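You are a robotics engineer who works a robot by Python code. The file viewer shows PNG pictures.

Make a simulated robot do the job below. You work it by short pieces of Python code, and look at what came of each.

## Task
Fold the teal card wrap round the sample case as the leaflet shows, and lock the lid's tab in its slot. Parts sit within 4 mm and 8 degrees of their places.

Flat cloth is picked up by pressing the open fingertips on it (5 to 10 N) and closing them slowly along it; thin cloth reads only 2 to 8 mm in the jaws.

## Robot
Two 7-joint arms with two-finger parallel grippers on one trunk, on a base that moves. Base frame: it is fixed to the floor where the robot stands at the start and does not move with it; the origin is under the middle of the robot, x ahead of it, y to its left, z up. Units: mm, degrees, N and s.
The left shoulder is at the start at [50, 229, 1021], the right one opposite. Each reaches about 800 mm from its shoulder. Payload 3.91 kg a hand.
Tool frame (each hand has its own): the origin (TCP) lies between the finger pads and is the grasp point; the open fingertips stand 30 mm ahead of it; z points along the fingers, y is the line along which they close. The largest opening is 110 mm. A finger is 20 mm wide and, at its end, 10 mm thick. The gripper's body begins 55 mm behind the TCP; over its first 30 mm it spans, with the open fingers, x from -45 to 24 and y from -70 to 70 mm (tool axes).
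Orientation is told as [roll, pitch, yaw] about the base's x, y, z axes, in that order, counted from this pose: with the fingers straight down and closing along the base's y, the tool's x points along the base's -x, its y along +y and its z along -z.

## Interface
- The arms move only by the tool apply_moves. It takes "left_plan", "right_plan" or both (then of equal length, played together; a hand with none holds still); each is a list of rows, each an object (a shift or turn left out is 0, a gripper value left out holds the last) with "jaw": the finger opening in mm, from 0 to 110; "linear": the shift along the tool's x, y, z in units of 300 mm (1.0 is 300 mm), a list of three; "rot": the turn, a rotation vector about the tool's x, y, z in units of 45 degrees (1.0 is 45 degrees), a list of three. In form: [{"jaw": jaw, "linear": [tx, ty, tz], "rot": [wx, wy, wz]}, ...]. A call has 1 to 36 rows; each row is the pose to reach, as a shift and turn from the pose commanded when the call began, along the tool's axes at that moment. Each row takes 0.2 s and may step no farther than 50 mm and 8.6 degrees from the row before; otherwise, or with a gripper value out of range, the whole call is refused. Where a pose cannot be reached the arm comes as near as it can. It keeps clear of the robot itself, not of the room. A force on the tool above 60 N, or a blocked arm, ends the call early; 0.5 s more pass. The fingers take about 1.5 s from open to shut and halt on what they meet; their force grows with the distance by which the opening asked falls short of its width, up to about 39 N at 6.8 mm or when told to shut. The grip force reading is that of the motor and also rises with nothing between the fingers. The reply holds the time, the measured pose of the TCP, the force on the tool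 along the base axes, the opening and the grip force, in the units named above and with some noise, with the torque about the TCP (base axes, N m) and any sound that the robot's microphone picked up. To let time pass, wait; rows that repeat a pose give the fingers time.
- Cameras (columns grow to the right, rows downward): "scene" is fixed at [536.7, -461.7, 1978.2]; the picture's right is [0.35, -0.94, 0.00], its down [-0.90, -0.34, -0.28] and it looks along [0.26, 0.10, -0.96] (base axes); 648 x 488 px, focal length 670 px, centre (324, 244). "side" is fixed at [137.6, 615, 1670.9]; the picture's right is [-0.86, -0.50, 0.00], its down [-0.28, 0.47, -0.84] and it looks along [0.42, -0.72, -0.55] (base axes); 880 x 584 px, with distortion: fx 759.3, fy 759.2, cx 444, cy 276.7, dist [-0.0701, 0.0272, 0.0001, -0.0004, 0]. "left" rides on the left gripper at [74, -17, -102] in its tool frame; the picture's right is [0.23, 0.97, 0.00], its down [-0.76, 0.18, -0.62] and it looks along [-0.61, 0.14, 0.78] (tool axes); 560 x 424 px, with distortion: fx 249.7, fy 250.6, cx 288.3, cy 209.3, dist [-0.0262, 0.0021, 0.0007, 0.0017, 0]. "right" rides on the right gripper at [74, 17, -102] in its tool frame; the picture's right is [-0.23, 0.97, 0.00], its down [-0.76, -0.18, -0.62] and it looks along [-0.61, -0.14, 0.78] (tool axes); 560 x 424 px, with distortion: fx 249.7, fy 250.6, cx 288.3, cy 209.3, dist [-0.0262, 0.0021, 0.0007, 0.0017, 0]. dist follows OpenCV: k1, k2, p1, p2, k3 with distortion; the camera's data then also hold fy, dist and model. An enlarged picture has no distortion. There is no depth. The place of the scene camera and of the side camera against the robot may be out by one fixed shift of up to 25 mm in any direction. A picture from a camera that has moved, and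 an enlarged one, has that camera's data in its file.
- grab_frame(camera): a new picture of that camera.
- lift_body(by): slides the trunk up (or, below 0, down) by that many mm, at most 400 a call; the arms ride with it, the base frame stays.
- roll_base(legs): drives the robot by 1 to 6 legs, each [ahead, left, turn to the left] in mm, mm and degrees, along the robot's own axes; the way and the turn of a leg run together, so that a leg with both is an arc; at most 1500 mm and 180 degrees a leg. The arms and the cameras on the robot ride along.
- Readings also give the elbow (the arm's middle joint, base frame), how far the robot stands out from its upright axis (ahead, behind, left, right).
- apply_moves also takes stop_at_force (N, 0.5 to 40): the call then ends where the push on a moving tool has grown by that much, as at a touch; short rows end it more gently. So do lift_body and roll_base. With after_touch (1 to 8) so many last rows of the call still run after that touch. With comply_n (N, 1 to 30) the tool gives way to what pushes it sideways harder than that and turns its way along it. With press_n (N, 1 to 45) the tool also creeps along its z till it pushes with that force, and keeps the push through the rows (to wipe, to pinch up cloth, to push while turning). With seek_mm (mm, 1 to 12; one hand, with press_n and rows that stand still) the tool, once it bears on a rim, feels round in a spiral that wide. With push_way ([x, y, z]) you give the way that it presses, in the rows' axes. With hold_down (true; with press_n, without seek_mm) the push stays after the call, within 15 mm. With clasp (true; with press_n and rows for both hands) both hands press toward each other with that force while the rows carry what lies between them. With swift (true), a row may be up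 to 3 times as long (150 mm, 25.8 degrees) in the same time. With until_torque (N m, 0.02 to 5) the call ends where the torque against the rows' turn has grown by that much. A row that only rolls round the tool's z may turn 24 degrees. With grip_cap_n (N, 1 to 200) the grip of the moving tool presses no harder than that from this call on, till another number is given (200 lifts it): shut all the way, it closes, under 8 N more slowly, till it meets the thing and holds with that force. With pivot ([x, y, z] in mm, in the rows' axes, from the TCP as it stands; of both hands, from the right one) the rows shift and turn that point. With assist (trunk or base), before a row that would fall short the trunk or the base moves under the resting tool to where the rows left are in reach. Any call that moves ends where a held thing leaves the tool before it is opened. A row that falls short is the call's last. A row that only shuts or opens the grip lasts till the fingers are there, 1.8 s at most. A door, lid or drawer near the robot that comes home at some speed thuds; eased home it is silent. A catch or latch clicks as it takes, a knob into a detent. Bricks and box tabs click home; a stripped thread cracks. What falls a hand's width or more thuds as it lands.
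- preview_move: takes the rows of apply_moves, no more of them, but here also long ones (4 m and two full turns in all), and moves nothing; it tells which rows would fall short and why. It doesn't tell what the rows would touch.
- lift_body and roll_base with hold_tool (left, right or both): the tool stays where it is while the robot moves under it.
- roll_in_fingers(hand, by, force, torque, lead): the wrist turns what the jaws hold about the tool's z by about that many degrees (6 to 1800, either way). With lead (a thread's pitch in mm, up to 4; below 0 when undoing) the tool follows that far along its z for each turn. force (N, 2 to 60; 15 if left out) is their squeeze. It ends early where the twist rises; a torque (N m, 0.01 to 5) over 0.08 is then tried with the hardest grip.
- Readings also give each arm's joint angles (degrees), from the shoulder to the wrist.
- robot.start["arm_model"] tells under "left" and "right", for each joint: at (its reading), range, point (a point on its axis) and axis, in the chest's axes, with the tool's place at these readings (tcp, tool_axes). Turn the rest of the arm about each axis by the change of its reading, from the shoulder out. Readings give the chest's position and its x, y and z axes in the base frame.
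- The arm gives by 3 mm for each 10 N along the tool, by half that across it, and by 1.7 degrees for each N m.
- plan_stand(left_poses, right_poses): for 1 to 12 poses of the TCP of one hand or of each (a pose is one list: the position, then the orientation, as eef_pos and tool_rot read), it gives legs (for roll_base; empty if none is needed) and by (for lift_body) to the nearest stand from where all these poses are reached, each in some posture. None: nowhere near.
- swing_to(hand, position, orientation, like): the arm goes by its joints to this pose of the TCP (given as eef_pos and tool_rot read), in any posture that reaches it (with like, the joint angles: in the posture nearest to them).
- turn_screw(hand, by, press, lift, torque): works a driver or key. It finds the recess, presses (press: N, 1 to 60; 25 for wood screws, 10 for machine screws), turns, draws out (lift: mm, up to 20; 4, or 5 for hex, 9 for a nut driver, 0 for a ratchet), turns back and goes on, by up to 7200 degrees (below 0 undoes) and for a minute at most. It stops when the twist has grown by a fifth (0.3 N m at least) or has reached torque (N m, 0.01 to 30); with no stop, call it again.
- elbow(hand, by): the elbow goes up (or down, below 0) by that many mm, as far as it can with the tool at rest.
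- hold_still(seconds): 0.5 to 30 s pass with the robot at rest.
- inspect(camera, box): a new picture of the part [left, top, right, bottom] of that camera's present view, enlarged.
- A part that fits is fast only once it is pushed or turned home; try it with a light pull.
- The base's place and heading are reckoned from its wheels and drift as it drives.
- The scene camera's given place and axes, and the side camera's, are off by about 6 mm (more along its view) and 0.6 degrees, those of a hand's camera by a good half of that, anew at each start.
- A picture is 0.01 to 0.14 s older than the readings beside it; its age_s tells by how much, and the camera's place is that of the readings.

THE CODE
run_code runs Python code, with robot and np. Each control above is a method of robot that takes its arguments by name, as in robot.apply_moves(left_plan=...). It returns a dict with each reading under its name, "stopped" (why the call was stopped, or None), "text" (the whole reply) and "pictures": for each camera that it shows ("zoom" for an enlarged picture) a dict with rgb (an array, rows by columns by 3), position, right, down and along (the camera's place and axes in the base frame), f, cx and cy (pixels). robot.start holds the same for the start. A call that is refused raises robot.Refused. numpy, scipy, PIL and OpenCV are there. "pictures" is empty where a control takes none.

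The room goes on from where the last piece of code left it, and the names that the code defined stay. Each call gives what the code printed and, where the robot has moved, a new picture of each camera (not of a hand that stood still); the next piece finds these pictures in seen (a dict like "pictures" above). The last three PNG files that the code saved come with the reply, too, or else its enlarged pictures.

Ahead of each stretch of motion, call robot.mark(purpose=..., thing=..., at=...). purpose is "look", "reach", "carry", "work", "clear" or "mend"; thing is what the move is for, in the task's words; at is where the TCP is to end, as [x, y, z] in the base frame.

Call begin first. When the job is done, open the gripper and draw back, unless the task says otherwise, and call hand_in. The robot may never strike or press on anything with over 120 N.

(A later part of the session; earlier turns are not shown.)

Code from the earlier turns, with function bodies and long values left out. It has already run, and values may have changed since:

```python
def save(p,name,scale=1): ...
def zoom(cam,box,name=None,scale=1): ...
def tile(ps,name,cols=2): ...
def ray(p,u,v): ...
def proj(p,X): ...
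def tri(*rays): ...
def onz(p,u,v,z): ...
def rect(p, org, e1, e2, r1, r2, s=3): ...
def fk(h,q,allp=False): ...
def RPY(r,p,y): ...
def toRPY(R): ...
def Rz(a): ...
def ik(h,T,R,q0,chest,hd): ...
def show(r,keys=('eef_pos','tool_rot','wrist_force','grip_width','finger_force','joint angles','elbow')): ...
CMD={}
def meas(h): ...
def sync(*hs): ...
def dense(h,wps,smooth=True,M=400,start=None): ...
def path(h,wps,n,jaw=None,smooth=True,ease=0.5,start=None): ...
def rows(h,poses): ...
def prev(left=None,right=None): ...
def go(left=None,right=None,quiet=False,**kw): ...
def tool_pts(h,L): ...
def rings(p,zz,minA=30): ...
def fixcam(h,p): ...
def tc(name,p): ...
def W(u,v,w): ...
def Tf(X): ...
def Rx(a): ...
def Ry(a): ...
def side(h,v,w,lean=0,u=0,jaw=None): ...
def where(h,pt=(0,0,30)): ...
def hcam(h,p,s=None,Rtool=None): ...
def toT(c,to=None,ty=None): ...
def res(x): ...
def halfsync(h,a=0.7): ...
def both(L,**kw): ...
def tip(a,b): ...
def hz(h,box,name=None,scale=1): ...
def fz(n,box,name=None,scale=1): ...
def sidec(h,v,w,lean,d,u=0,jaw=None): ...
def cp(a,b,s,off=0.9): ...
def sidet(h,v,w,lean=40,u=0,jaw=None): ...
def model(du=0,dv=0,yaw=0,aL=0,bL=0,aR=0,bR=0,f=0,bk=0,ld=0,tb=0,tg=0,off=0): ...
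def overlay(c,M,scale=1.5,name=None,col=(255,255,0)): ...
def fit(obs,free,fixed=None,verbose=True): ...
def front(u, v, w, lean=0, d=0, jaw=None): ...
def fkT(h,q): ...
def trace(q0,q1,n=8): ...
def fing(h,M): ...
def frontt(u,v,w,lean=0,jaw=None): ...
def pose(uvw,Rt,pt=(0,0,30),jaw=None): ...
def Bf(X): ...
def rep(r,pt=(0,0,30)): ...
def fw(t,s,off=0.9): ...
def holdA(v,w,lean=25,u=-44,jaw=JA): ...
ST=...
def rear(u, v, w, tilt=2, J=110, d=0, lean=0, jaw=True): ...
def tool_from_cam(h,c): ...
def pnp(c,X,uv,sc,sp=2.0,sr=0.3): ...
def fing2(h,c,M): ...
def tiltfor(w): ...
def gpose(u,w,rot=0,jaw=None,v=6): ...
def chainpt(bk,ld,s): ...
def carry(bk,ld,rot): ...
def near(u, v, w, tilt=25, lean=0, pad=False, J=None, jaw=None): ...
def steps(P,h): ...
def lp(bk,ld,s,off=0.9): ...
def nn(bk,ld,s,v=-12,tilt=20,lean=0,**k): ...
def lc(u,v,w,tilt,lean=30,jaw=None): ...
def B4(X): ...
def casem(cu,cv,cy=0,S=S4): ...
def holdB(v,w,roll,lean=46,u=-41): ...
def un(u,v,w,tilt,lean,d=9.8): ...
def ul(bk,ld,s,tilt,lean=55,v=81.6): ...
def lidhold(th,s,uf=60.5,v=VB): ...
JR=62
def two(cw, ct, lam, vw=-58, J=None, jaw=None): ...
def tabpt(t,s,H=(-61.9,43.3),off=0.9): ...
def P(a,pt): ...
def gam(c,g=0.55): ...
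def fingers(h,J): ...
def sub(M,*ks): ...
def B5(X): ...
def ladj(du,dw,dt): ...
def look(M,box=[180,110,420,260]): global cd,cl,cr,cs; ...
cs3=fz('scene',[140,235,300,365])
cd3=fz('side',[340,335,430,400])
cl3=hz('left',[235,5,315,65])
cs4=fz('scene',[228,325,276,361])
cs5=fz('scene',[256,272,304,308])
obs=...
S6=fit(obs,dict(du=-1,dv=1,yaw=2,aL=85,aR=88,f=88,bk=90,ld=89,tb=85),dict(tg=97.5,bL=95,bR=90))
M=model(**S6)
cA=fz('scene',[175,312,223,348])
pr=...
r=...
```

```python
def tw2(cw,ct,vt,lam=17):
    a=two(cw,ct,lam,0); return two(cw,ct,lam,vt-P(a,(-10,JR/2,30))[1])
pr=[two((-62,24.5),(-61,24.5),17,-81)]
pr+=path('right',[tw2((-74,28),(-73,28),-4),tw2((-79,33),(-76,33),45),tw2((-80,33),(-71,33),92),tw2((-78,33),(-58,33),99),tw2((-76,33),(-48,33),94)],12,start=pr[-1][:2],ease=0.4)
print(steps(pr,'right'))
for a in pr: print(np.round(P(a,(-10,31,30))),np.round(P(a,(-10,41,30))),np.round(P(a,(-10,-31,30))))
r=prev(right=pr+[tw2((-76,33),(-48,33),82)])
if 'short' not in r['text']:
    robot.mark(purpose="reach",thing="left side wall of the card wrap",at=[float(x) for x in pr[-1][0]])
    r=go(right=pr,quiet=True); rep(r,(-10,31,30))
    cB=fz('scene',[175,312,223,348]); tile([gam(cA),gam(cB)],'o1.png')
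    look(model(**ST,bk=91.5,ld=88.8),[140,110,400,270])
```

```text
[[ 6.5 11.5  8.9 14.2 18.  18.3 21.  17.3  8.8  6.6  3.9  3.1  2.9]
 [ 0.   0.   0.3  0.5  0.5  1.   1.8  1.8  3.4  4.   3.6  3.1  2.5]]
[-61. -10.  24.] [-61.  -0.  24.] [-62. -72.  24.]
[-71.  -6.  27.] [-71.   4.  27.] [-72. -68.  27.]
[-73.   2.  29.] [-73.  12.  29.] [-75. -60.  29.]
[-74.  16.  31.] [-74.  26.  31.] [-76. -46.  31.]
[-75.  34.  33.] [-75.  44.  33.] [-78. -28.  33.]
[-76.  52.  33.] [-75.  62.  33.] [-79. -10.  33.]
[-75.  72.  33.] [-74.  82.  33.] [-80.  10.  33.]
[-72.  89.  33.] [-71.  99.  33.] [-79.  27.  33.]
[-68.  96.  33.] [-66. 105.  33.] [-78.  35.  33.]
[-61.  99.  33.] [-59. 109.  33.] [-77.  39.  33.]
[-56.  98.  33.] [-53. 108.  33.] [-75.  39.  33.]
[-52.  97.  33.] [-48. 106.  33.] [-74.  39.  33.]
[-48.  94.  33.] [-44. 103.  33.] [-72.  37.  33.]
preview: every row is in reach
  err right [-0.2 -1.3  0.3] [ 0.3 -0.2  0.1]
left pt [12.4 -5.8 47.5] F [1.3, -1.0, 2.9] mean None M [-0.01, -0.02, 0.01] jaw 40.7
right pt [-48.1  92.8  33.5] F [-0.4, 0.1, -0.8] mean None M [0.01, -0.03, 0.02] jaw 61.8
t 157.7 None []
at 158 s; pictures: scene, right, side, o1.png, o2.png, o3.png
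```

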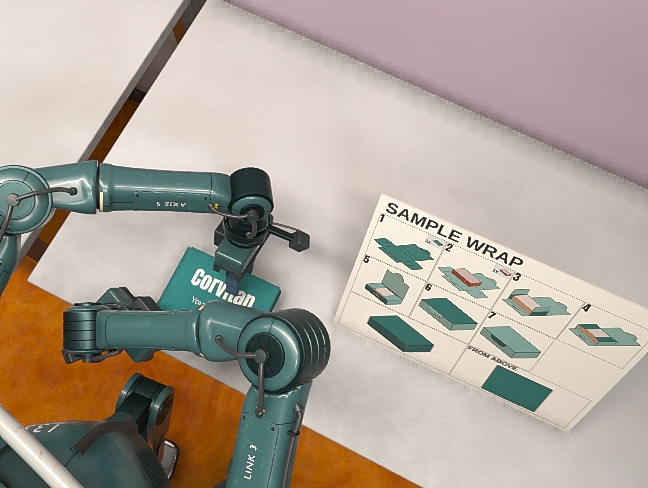

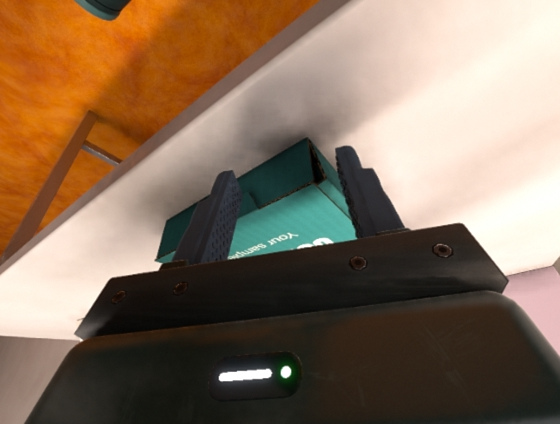

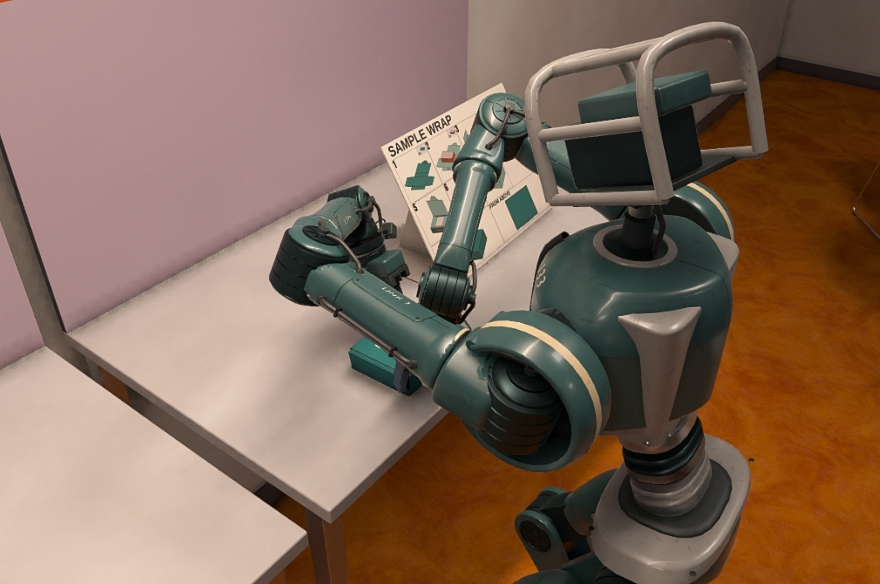

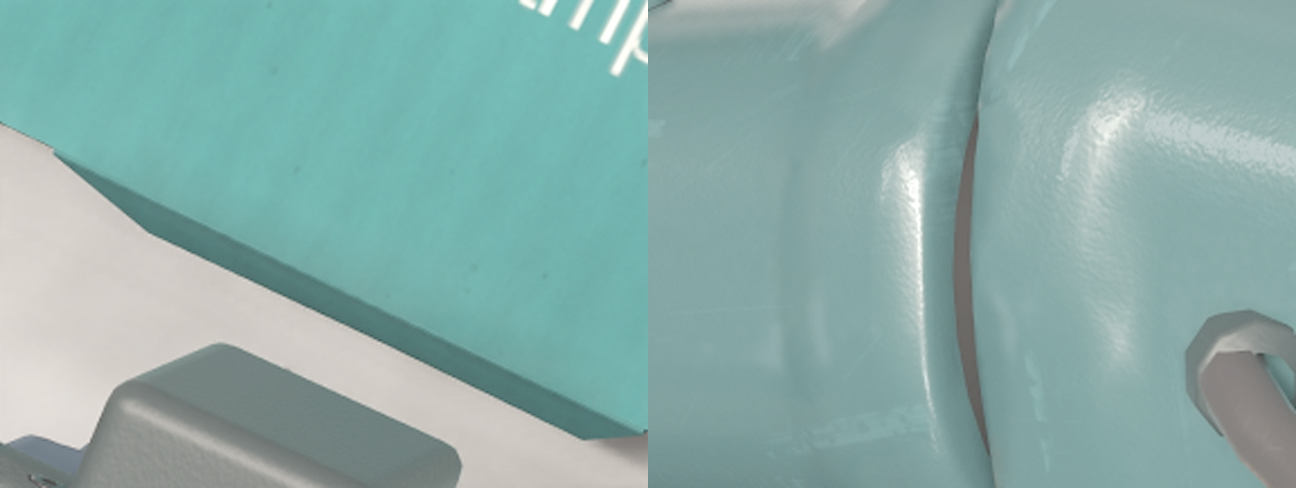

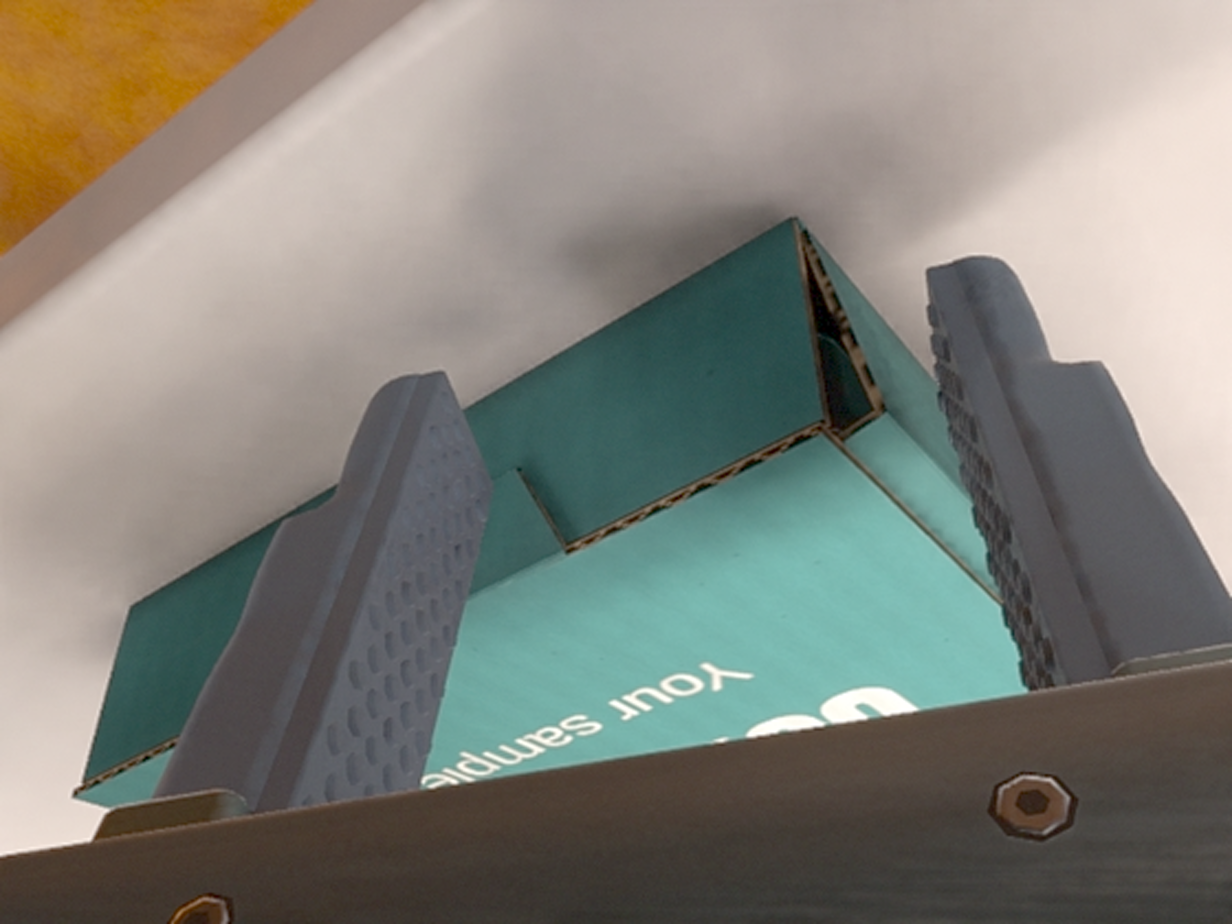

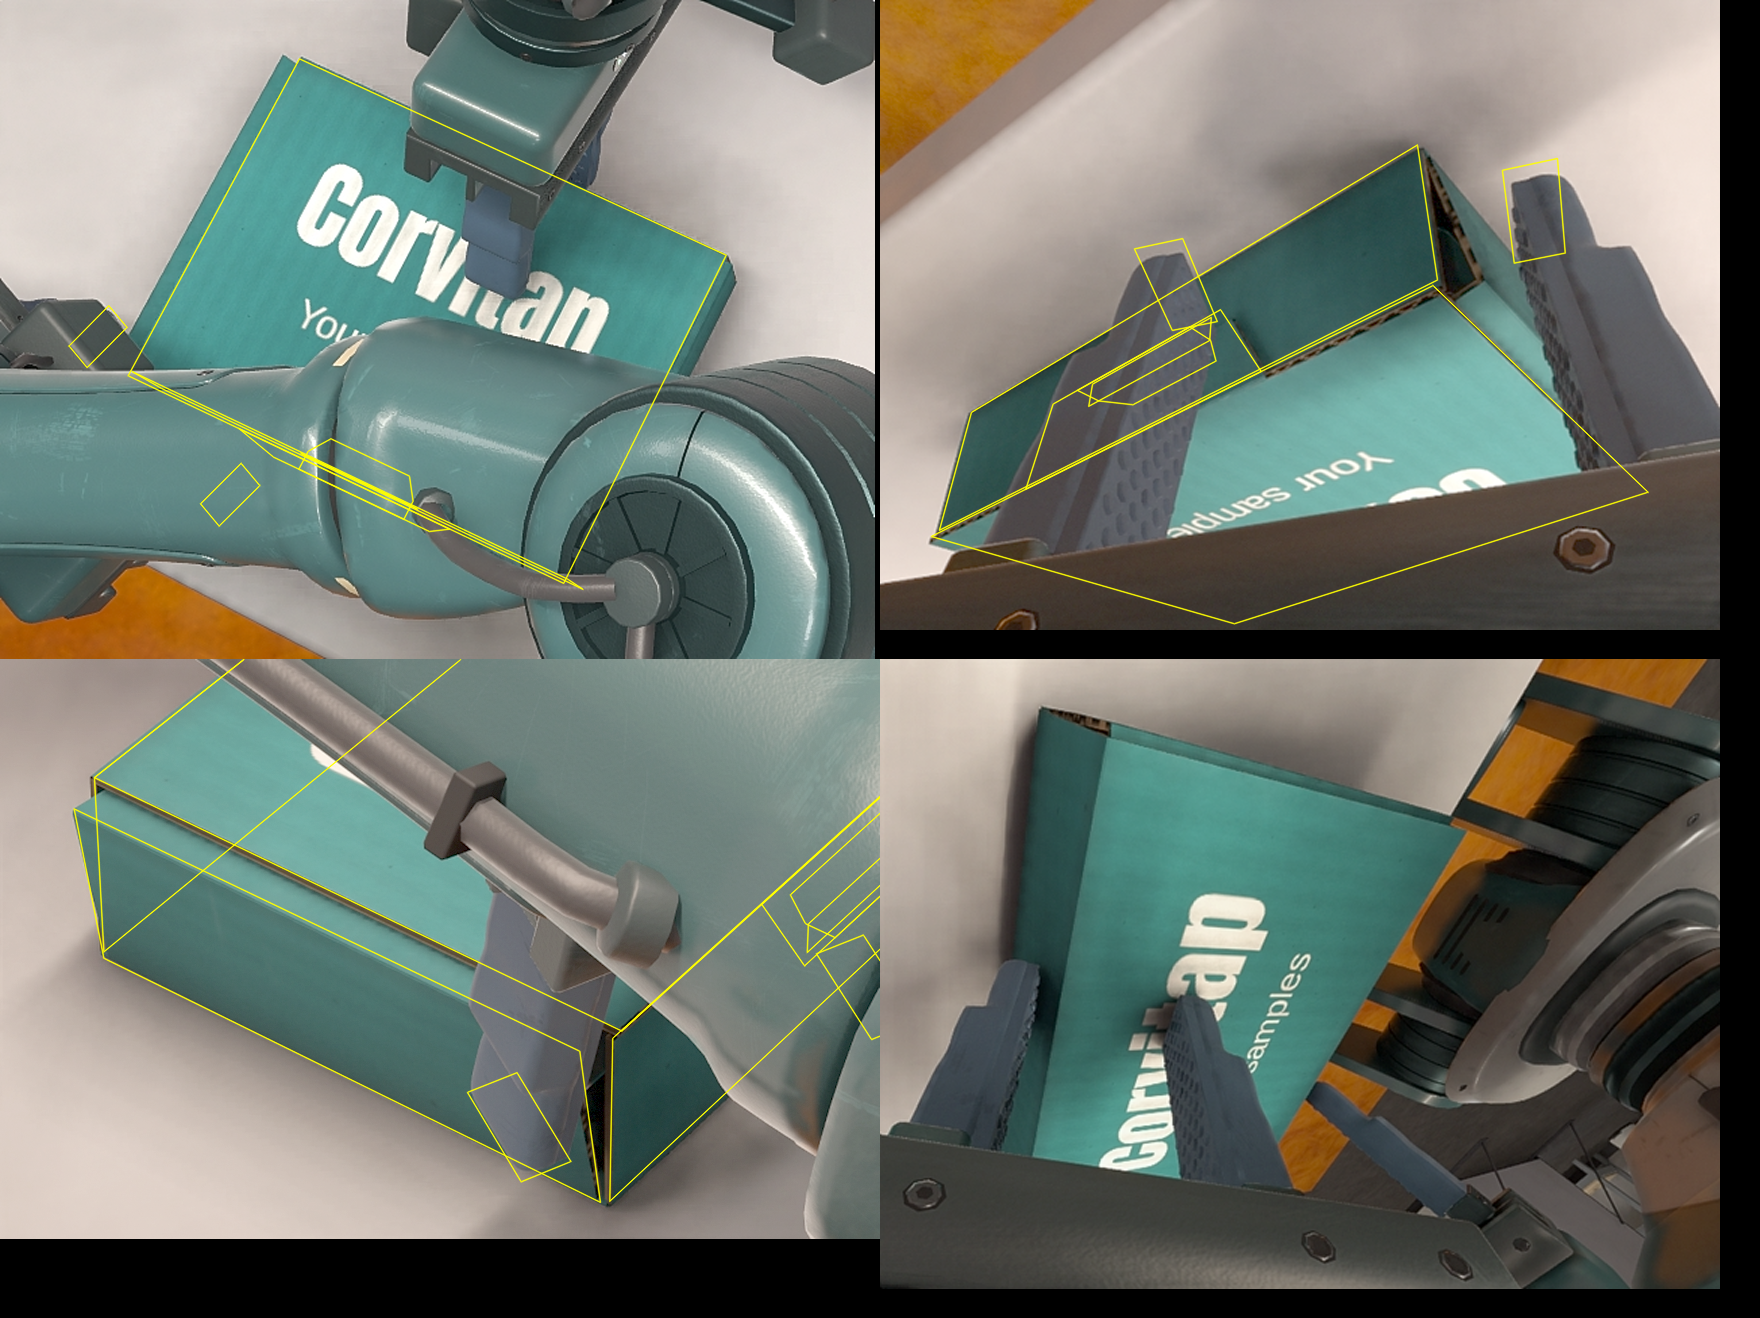

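```python
pr=[tw2((-76,33),(-48,33),v) for v in (89,85.5,83.3,82.5)]
robot.mark(purpose="work",thing="left side wall of the card wrap",at=[float(x) for x in pr[-1][0]])
r=go(right=pr,quiet=True); rep(r,(-10,31,30))
look(model(**{**ST,'aL':91},bk=91.5,ld=88.8),[140,110,400,270])
```

```text
err right [-0.2 -0.2  0.9] [ 0.5 -0.   0.1]
left pt [12.4 -5.8 47.5] F [1.8, 0.0, 3.3] mean None M [0.0, 0.0, -0.01] jaw 40.7
right pt [-48.2  82.6  34.1] F [-0.6, 1.1, -0.1] mean None M [0.02, 0.01, 0.01] jaw 62.1
t 158.7 None []
at 159 s; pictures: scene, right, side, o2.png, o3.png
```

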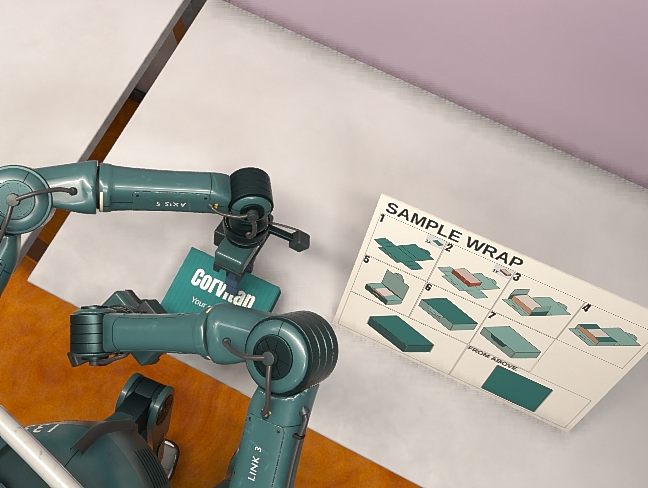

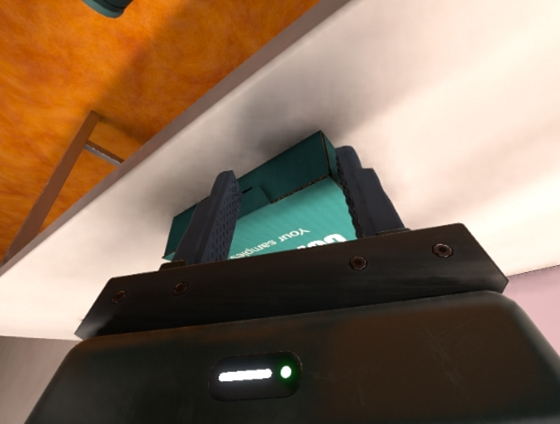

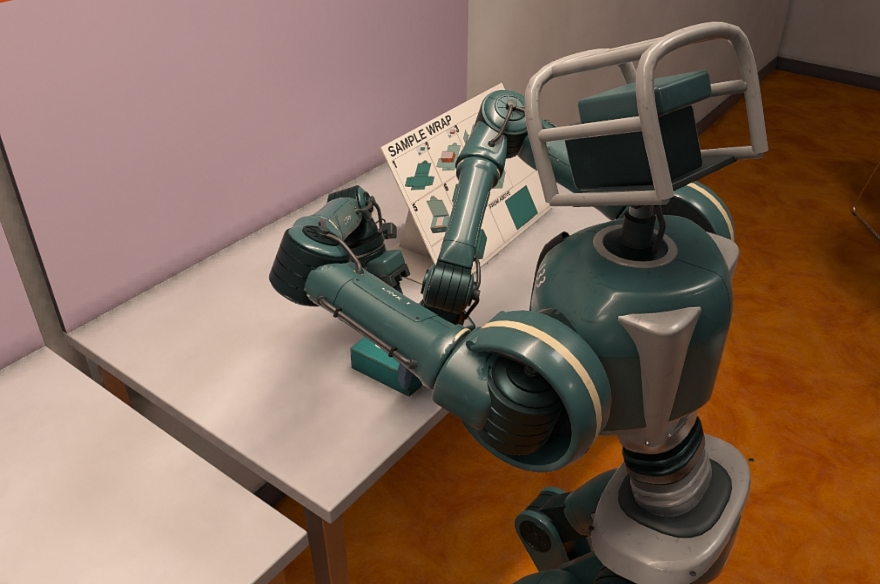

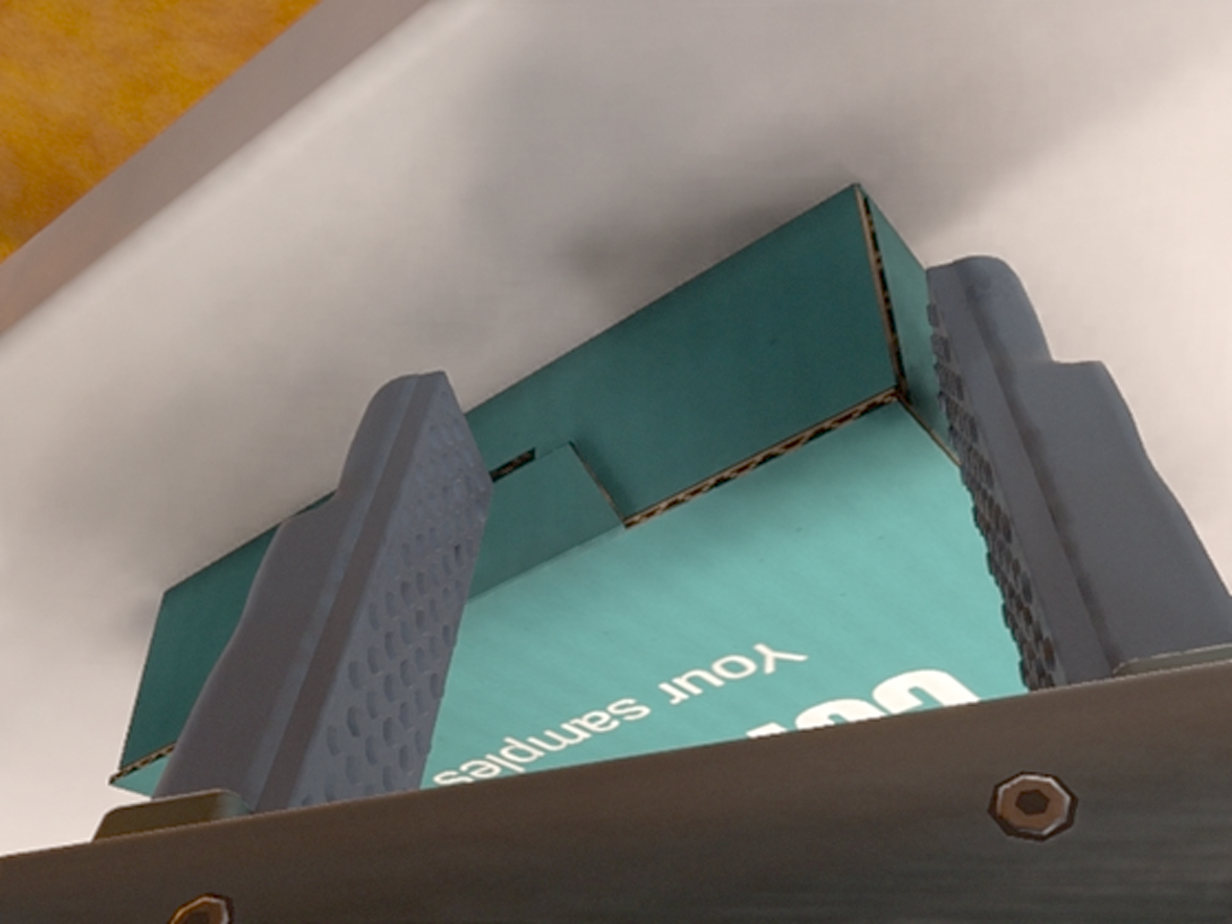

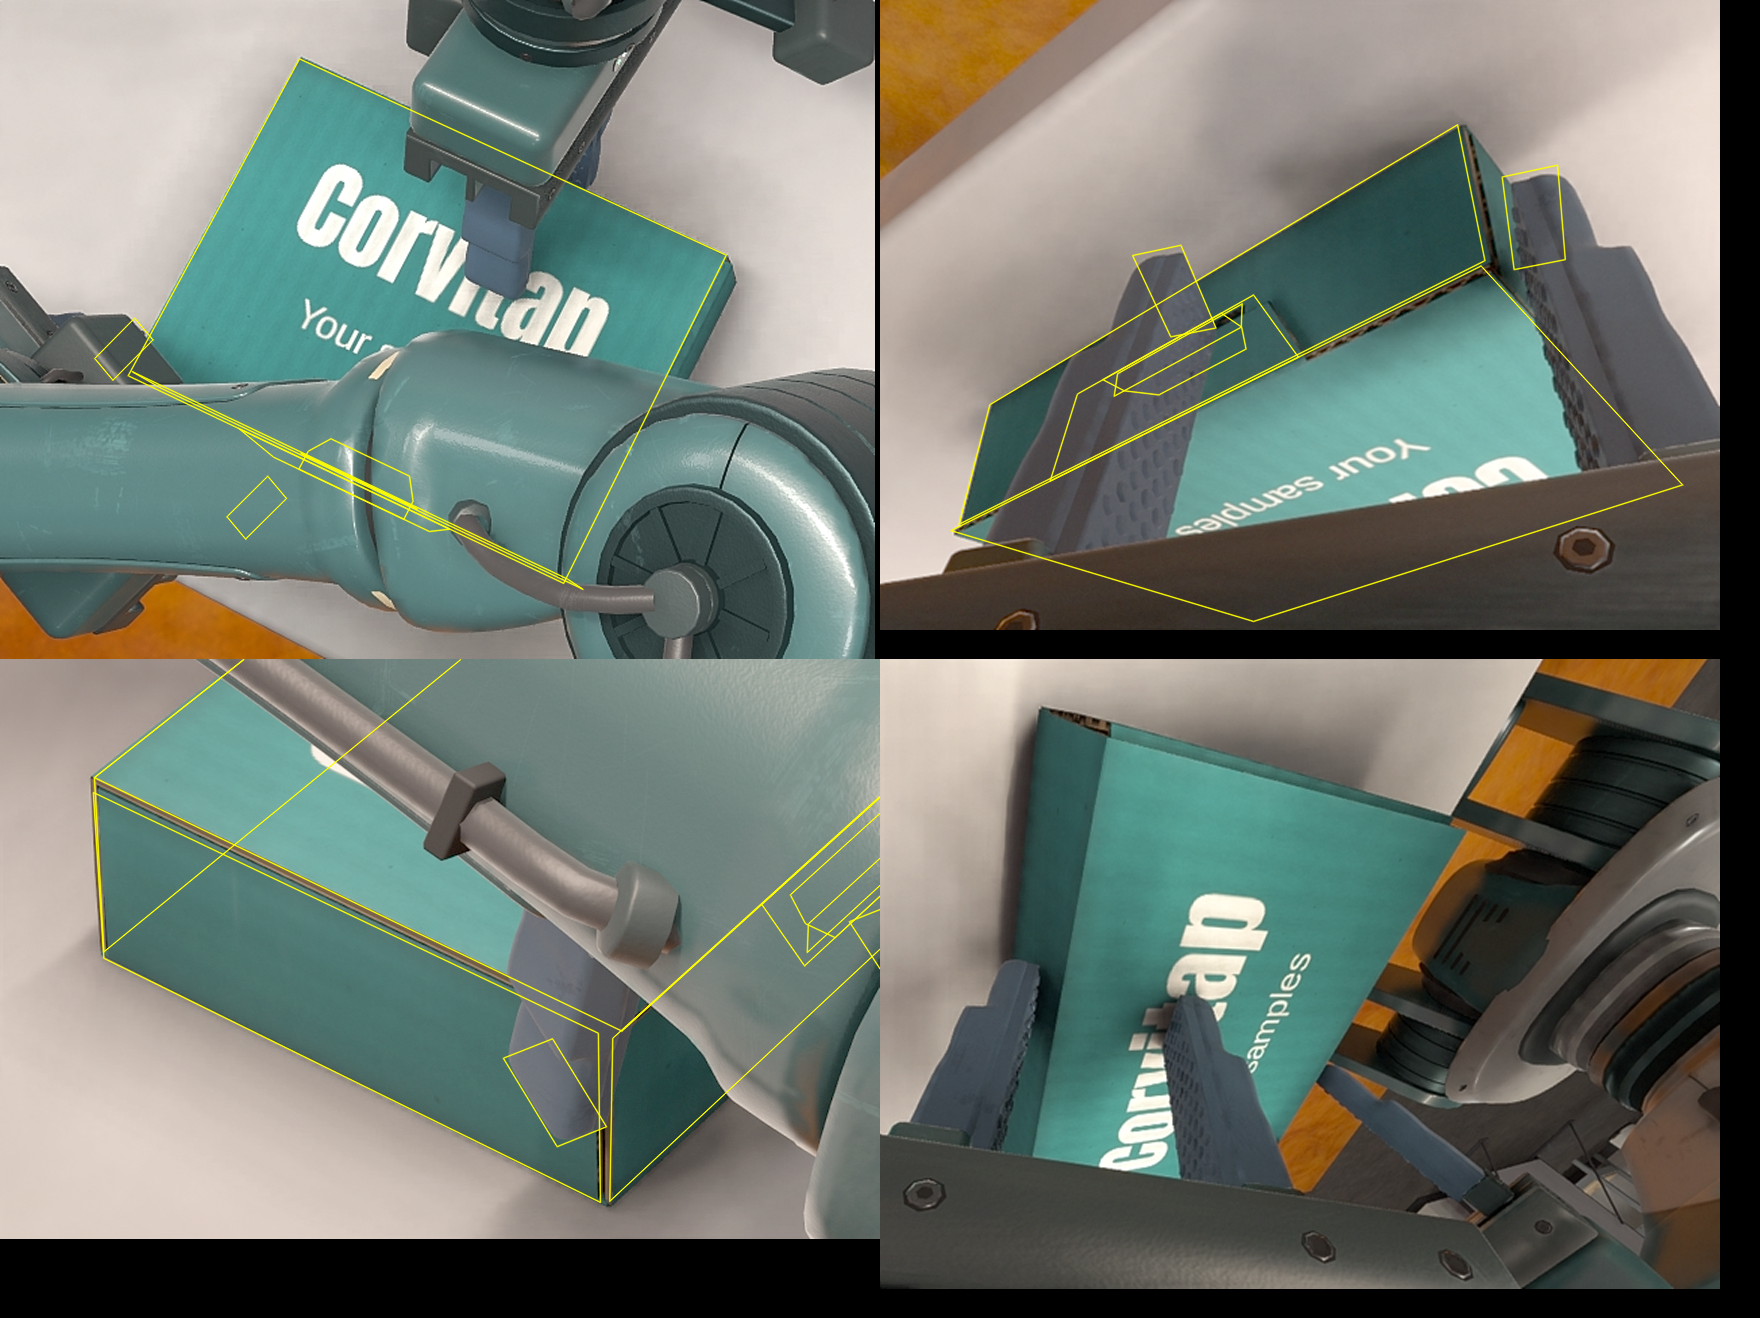

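```python
n1=P(CMD['left'],(0,20,30)); print(n1)
pl=path('left',[near(n1[0]+6,n1[1],n1[2]+10,23,0,pad=True),near(42,5,95,18,5,pad=True),near(50,95,150,8,18,pad=True)],10,ease=0.7)
pl=[(p,R,90 if i>=4 else None) for i,(p,R,_) in enumerate(pl)]
pr=path('right',[tw2((-78,35),(-50,35),90),tw2((-84,68),(-61,68),88,15),front(-85,-25,120,10)],10,ease=0.7)
pr=[(p,R,90 if i>=5 else None) for i,(p,R,_) in enumerate(pr)]
for a,b in zip(pl,pr): print(np.round(P(a,(0,20,30))),np.round(P(a,(0,-20,30))),np.round(P(b,(-10,31,30))),np.round(P(b,(-10,-31,30))))
print(steps(pl,'left'),steps(pr,'right'))
r=prev(left=pl,right=pr)
if 'short' not in r['text']:
    robot.mark(purpose="clear",thing="folded card wrap",at=[float(x) for x in pr[-1][0]])
    r=go(left=pl,right=pr,quiet=True,grip_cap_n=200); rep(r)
    cs3=fz('scene',[140,235,300,365]); cd3=fz('side',[340,300,480,400]); cB=fz('scene',[175,312,223,348]); cr=hz('right',[200,110,420,260])
    overlay(gam(cs3,0.8),{},2,'o1.png');overlay(gam(cd3),{},1.4,'o2.png'); tile([gam(cA),gam(cB),gam(cr)],'o3.png')
```

```text
[ 22.5 -15.1  43.2]
[ 27. -15.  50.] [ 64. -15.  35.] [-50.  90.  35.] [-74.  33.  35.]
[ 32. -14.  62.] [ 69. -14.  47.] [-53.  90.  43.] [-76.  33.  43.]
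[38. -7. 79.] [75. -7. 65.] [-58.  89.  60.] [-80.  31.  60.]
[42.  5. 95.] [80.  5. 83.] [-64.  86.  75.] [-82.  27.  75.]
[ 45.  19. 110.] [84. 19. 99.] [-70.  78.  88.] [-84.  18.  89.]
[ 48.  36. 124.] [ 87.  36. 115.] [-75.  64. 100.] [-85.   3. 101.]
[ 50.  55. 135.] [ 89.  54. 127.] [-79.  47. 109.] [-86. -15. 110.]
[ 50.  72. 143.] [ 90.  72. 136.] [-82.  30. 115.] [-86. -32. 116.]
[ 50.  86. 148.] [ 90.  86. 142.] [-84.  15. 119.] [-85. -47. 119.]
[ 50.  95. 150.] [ 90.  95. 144.] [-85.   6. 120.] [-85. -56. 120.]
[[ 8.4 13.6 19.9 22.4 22.  23.6 23.  20.3 15.8  9.6]
 [ 0.1  1.5  2.6  3.1  3.5  3.5  3.3  2.7  2.   1.2]] [[ 7.7  8.6 18.7 16.2 17.2 19.8 20.8 19.4 15.6  9.6]
 [ 0.   1.6  2.3  3.2  3.9  3.9  3.6  3.   2.2  1.3]]
preview: every row is in reach
  err left [ 0.4 -0.9 -1.3] [-0.3 -0.2  0.1]
  err right [-0.5 -1.3  1.6] [ 0.4 -0.2  0.2]
left pt [ 70.4  94.  145.9] F [-0.8, 0.1, 0.2] mean None M [-0.02, 0.0, -0.04] jaw 90.3
right pt [-95.1 -26.1 119.9] F [0.2, -0.5, -0.2] mean None M [0.0, 0.02, 0.01] jaw 89.8
t 161.1 None []
at 161 s; pictures: scene, right, left, side, o1.png, o2.png, o3.png
```

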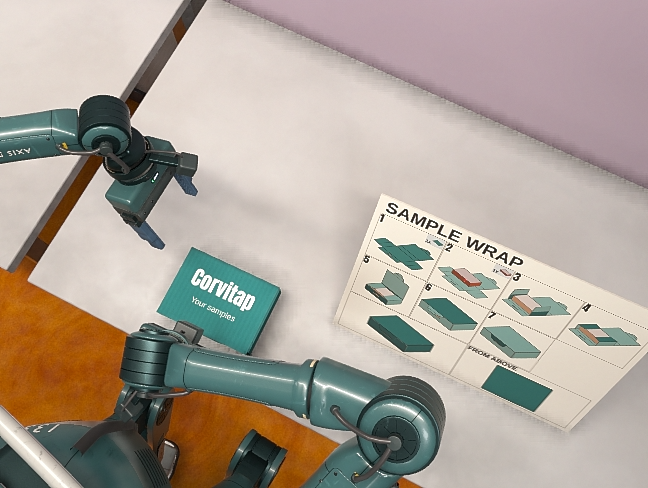

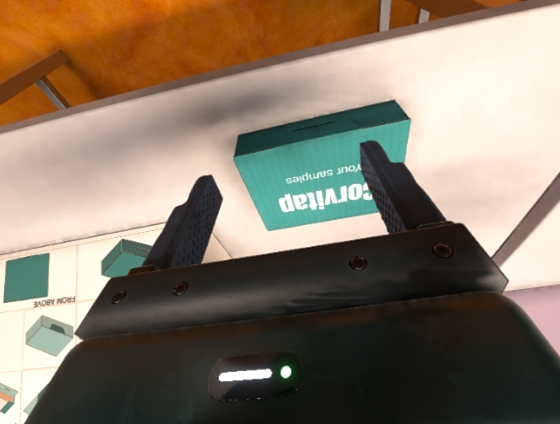

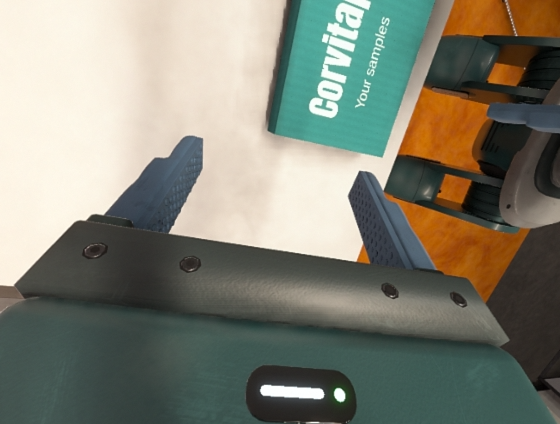

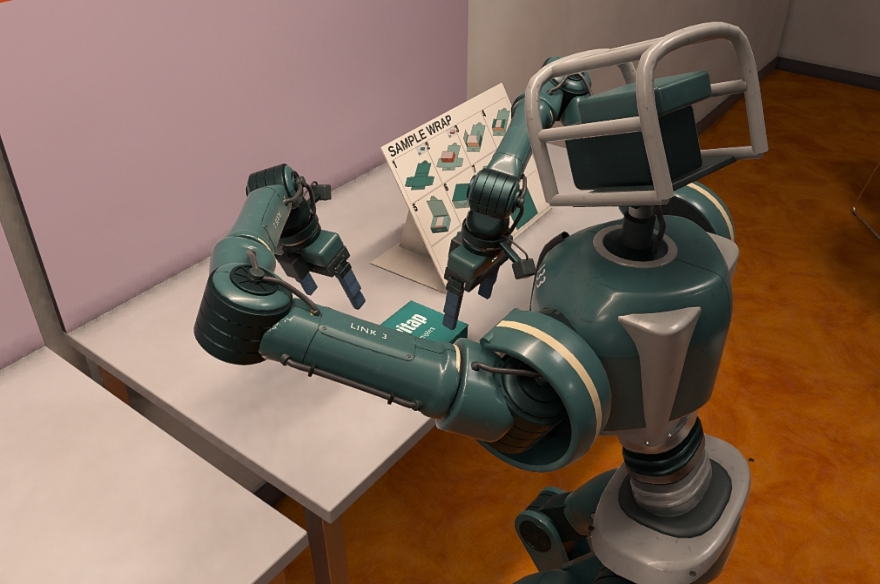

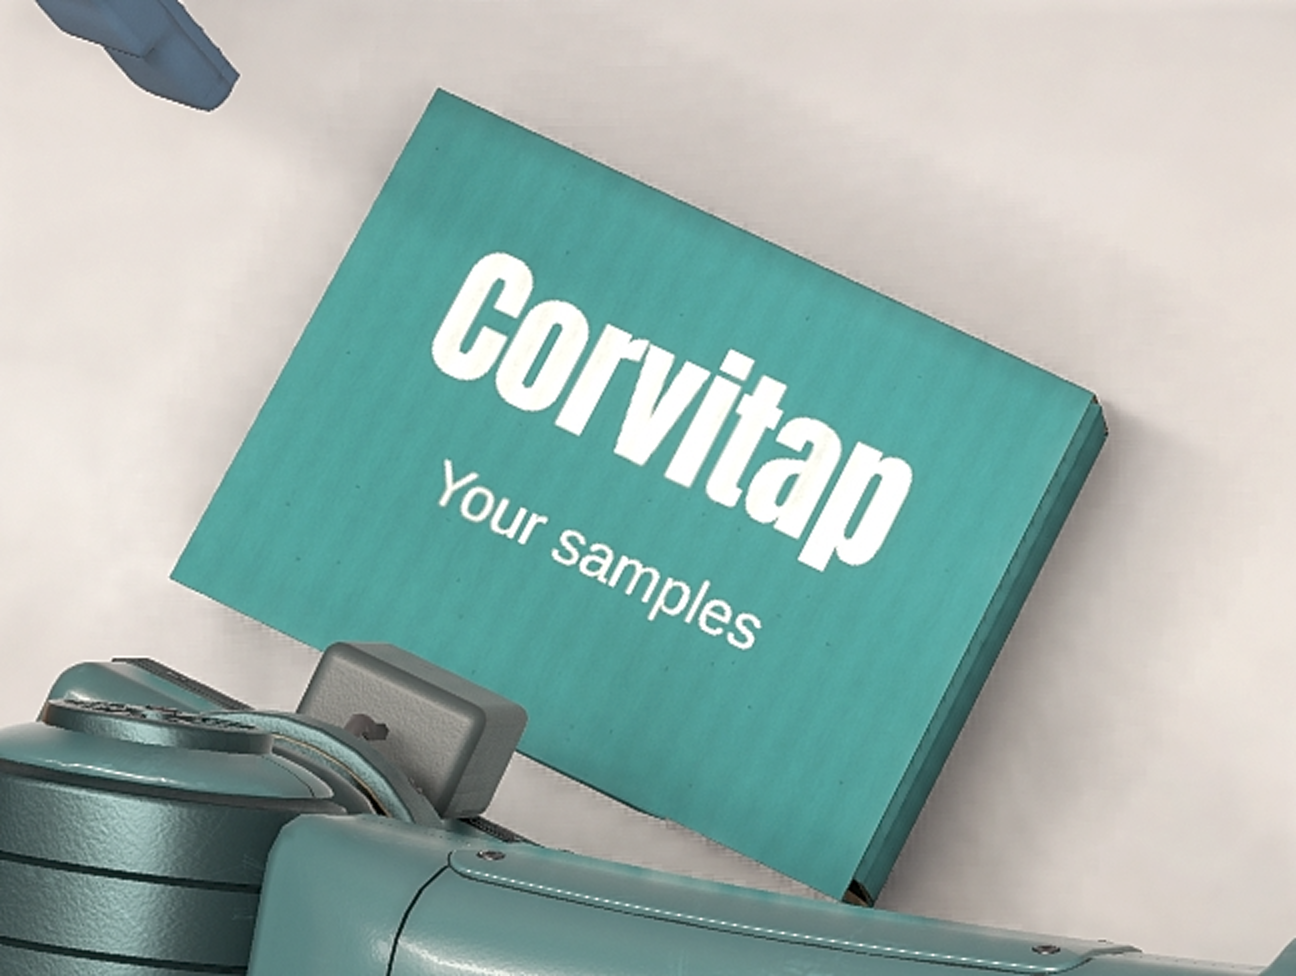

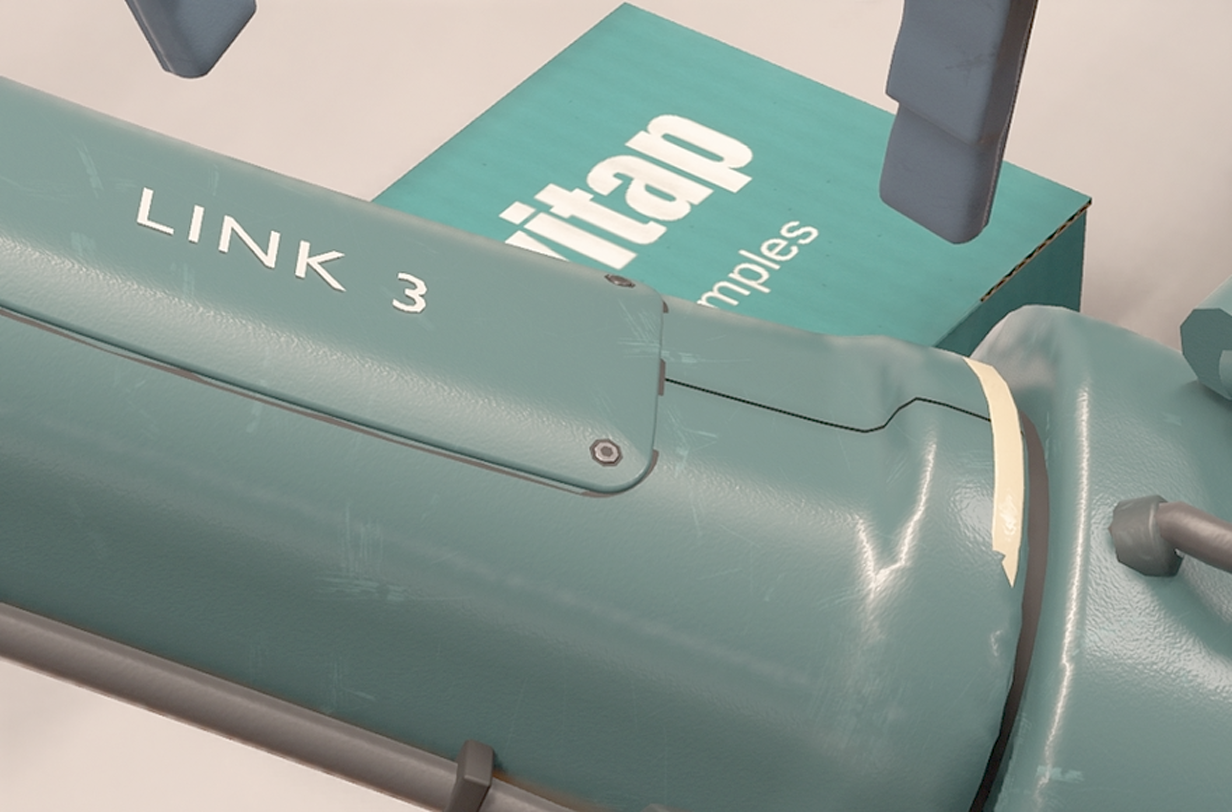

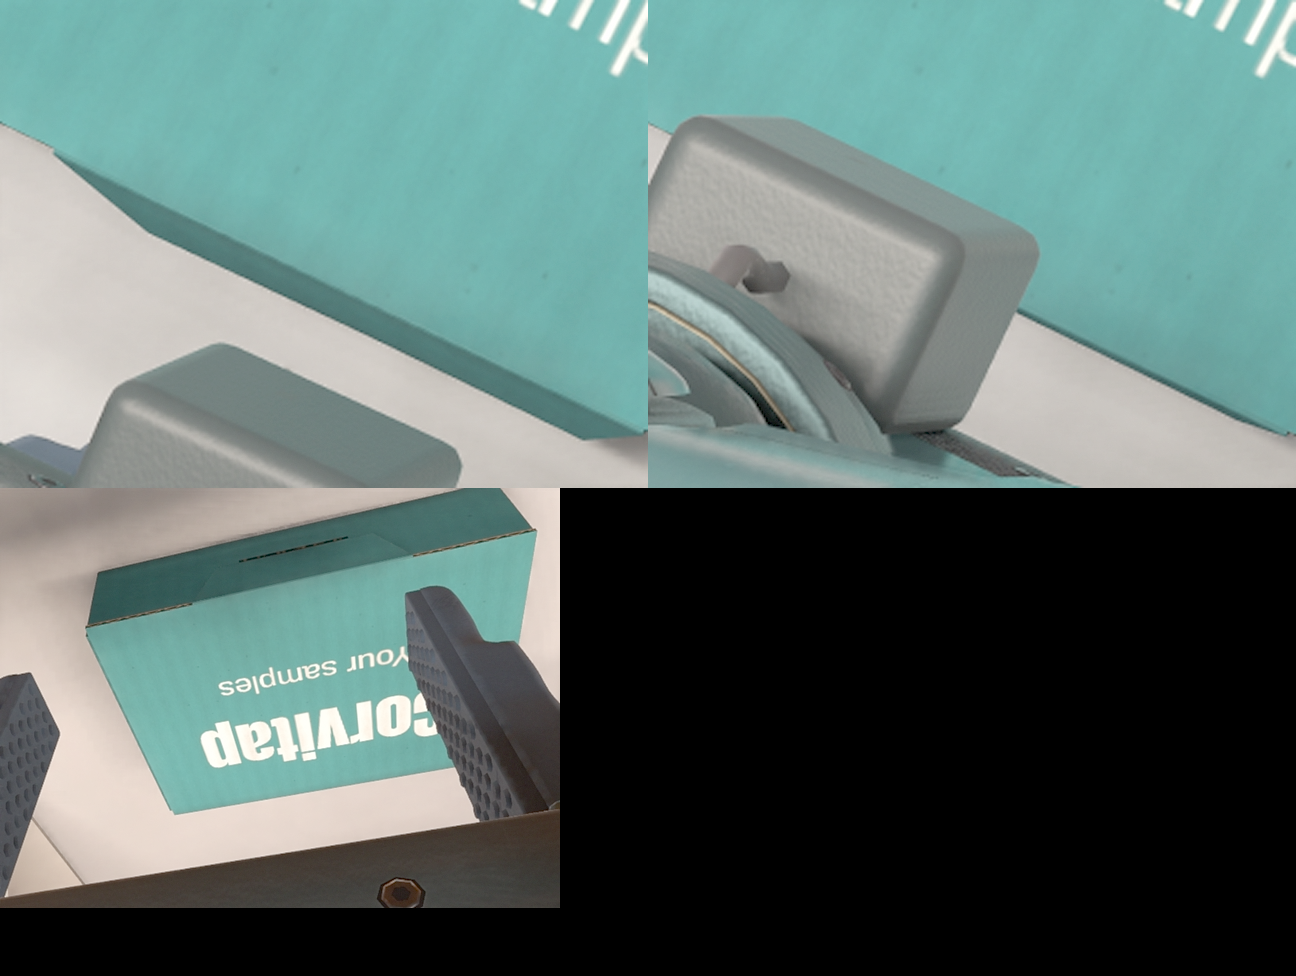

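```python
def shots(): return [fz('scene',[205,322,265,367]),hz('right',[270,100,370,150]),hz('left',[255,110,315,155]),fz('scene',[172,240,212,270])]
A=shots(); r=robot.hold_still(seconds=5); print(r.get('heard'),r['time_s']); Bq=shots()
tile([gam(c) for p in zip(A,Bq) for c in p],'o1.png')
cs3=fz('scene',[140,235,300,365]); cd3=fz('side',[340,300,480,400])
obs=[(cs3,2,'lid',0,(439,91)),(cs3,2,'lid',1,(171,578)),(cs3,2,'lid',2,(842,898)),(cs3,2,'lid',3,(1091,394)),(cs3,2,'tab',2,(645,809)),(cs3,2,'back',3,(1106,430)),(cs3,2,'wallR',1,(1096,404)),(cs3,2,'wallR',2,(862,880)),(cd3,1.4,'lid',3,(625,6)),(cd3,1.4,'lid',2,(1090,202)),(cd3,1.4,'tab',3,(981,298))]
S7=fit(obs,dict(du=0,dv=1,yaw=2,aR=88,bk=90,ld=89,tb=85),dict(tg=97.5,bL=87,bR=90,aL=91,f=88.5))
M=model(**S7); cr=hz('right',[210,80,430,245])
tile([overlay(gam(cs3,0.8),sub(M,'lid','tab','wallL','wallR'),1.3),overlay(gam(cr),sub(M,'lid','tab','front'),1.5)],'o2.png')
```

```text
None 166.1
{'du': -0.3, 'dv': 0.8, 'yaw': 1.7, 'aR': 90.1, 'bk': 91.4, 'ld': 88.8, 'tb': 90.9} res [-0.6  0.2  0.3  0.3  0.1  0.2  0.4  0.  -0.7 -0.3  0.2  0.2  0.6 -0.8 -0.6  0.7  0.  -0.6  0.2 -0.6 -0.6  0.6]
at 166 s; pictures: scene, side, o1.png, o2.png
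```

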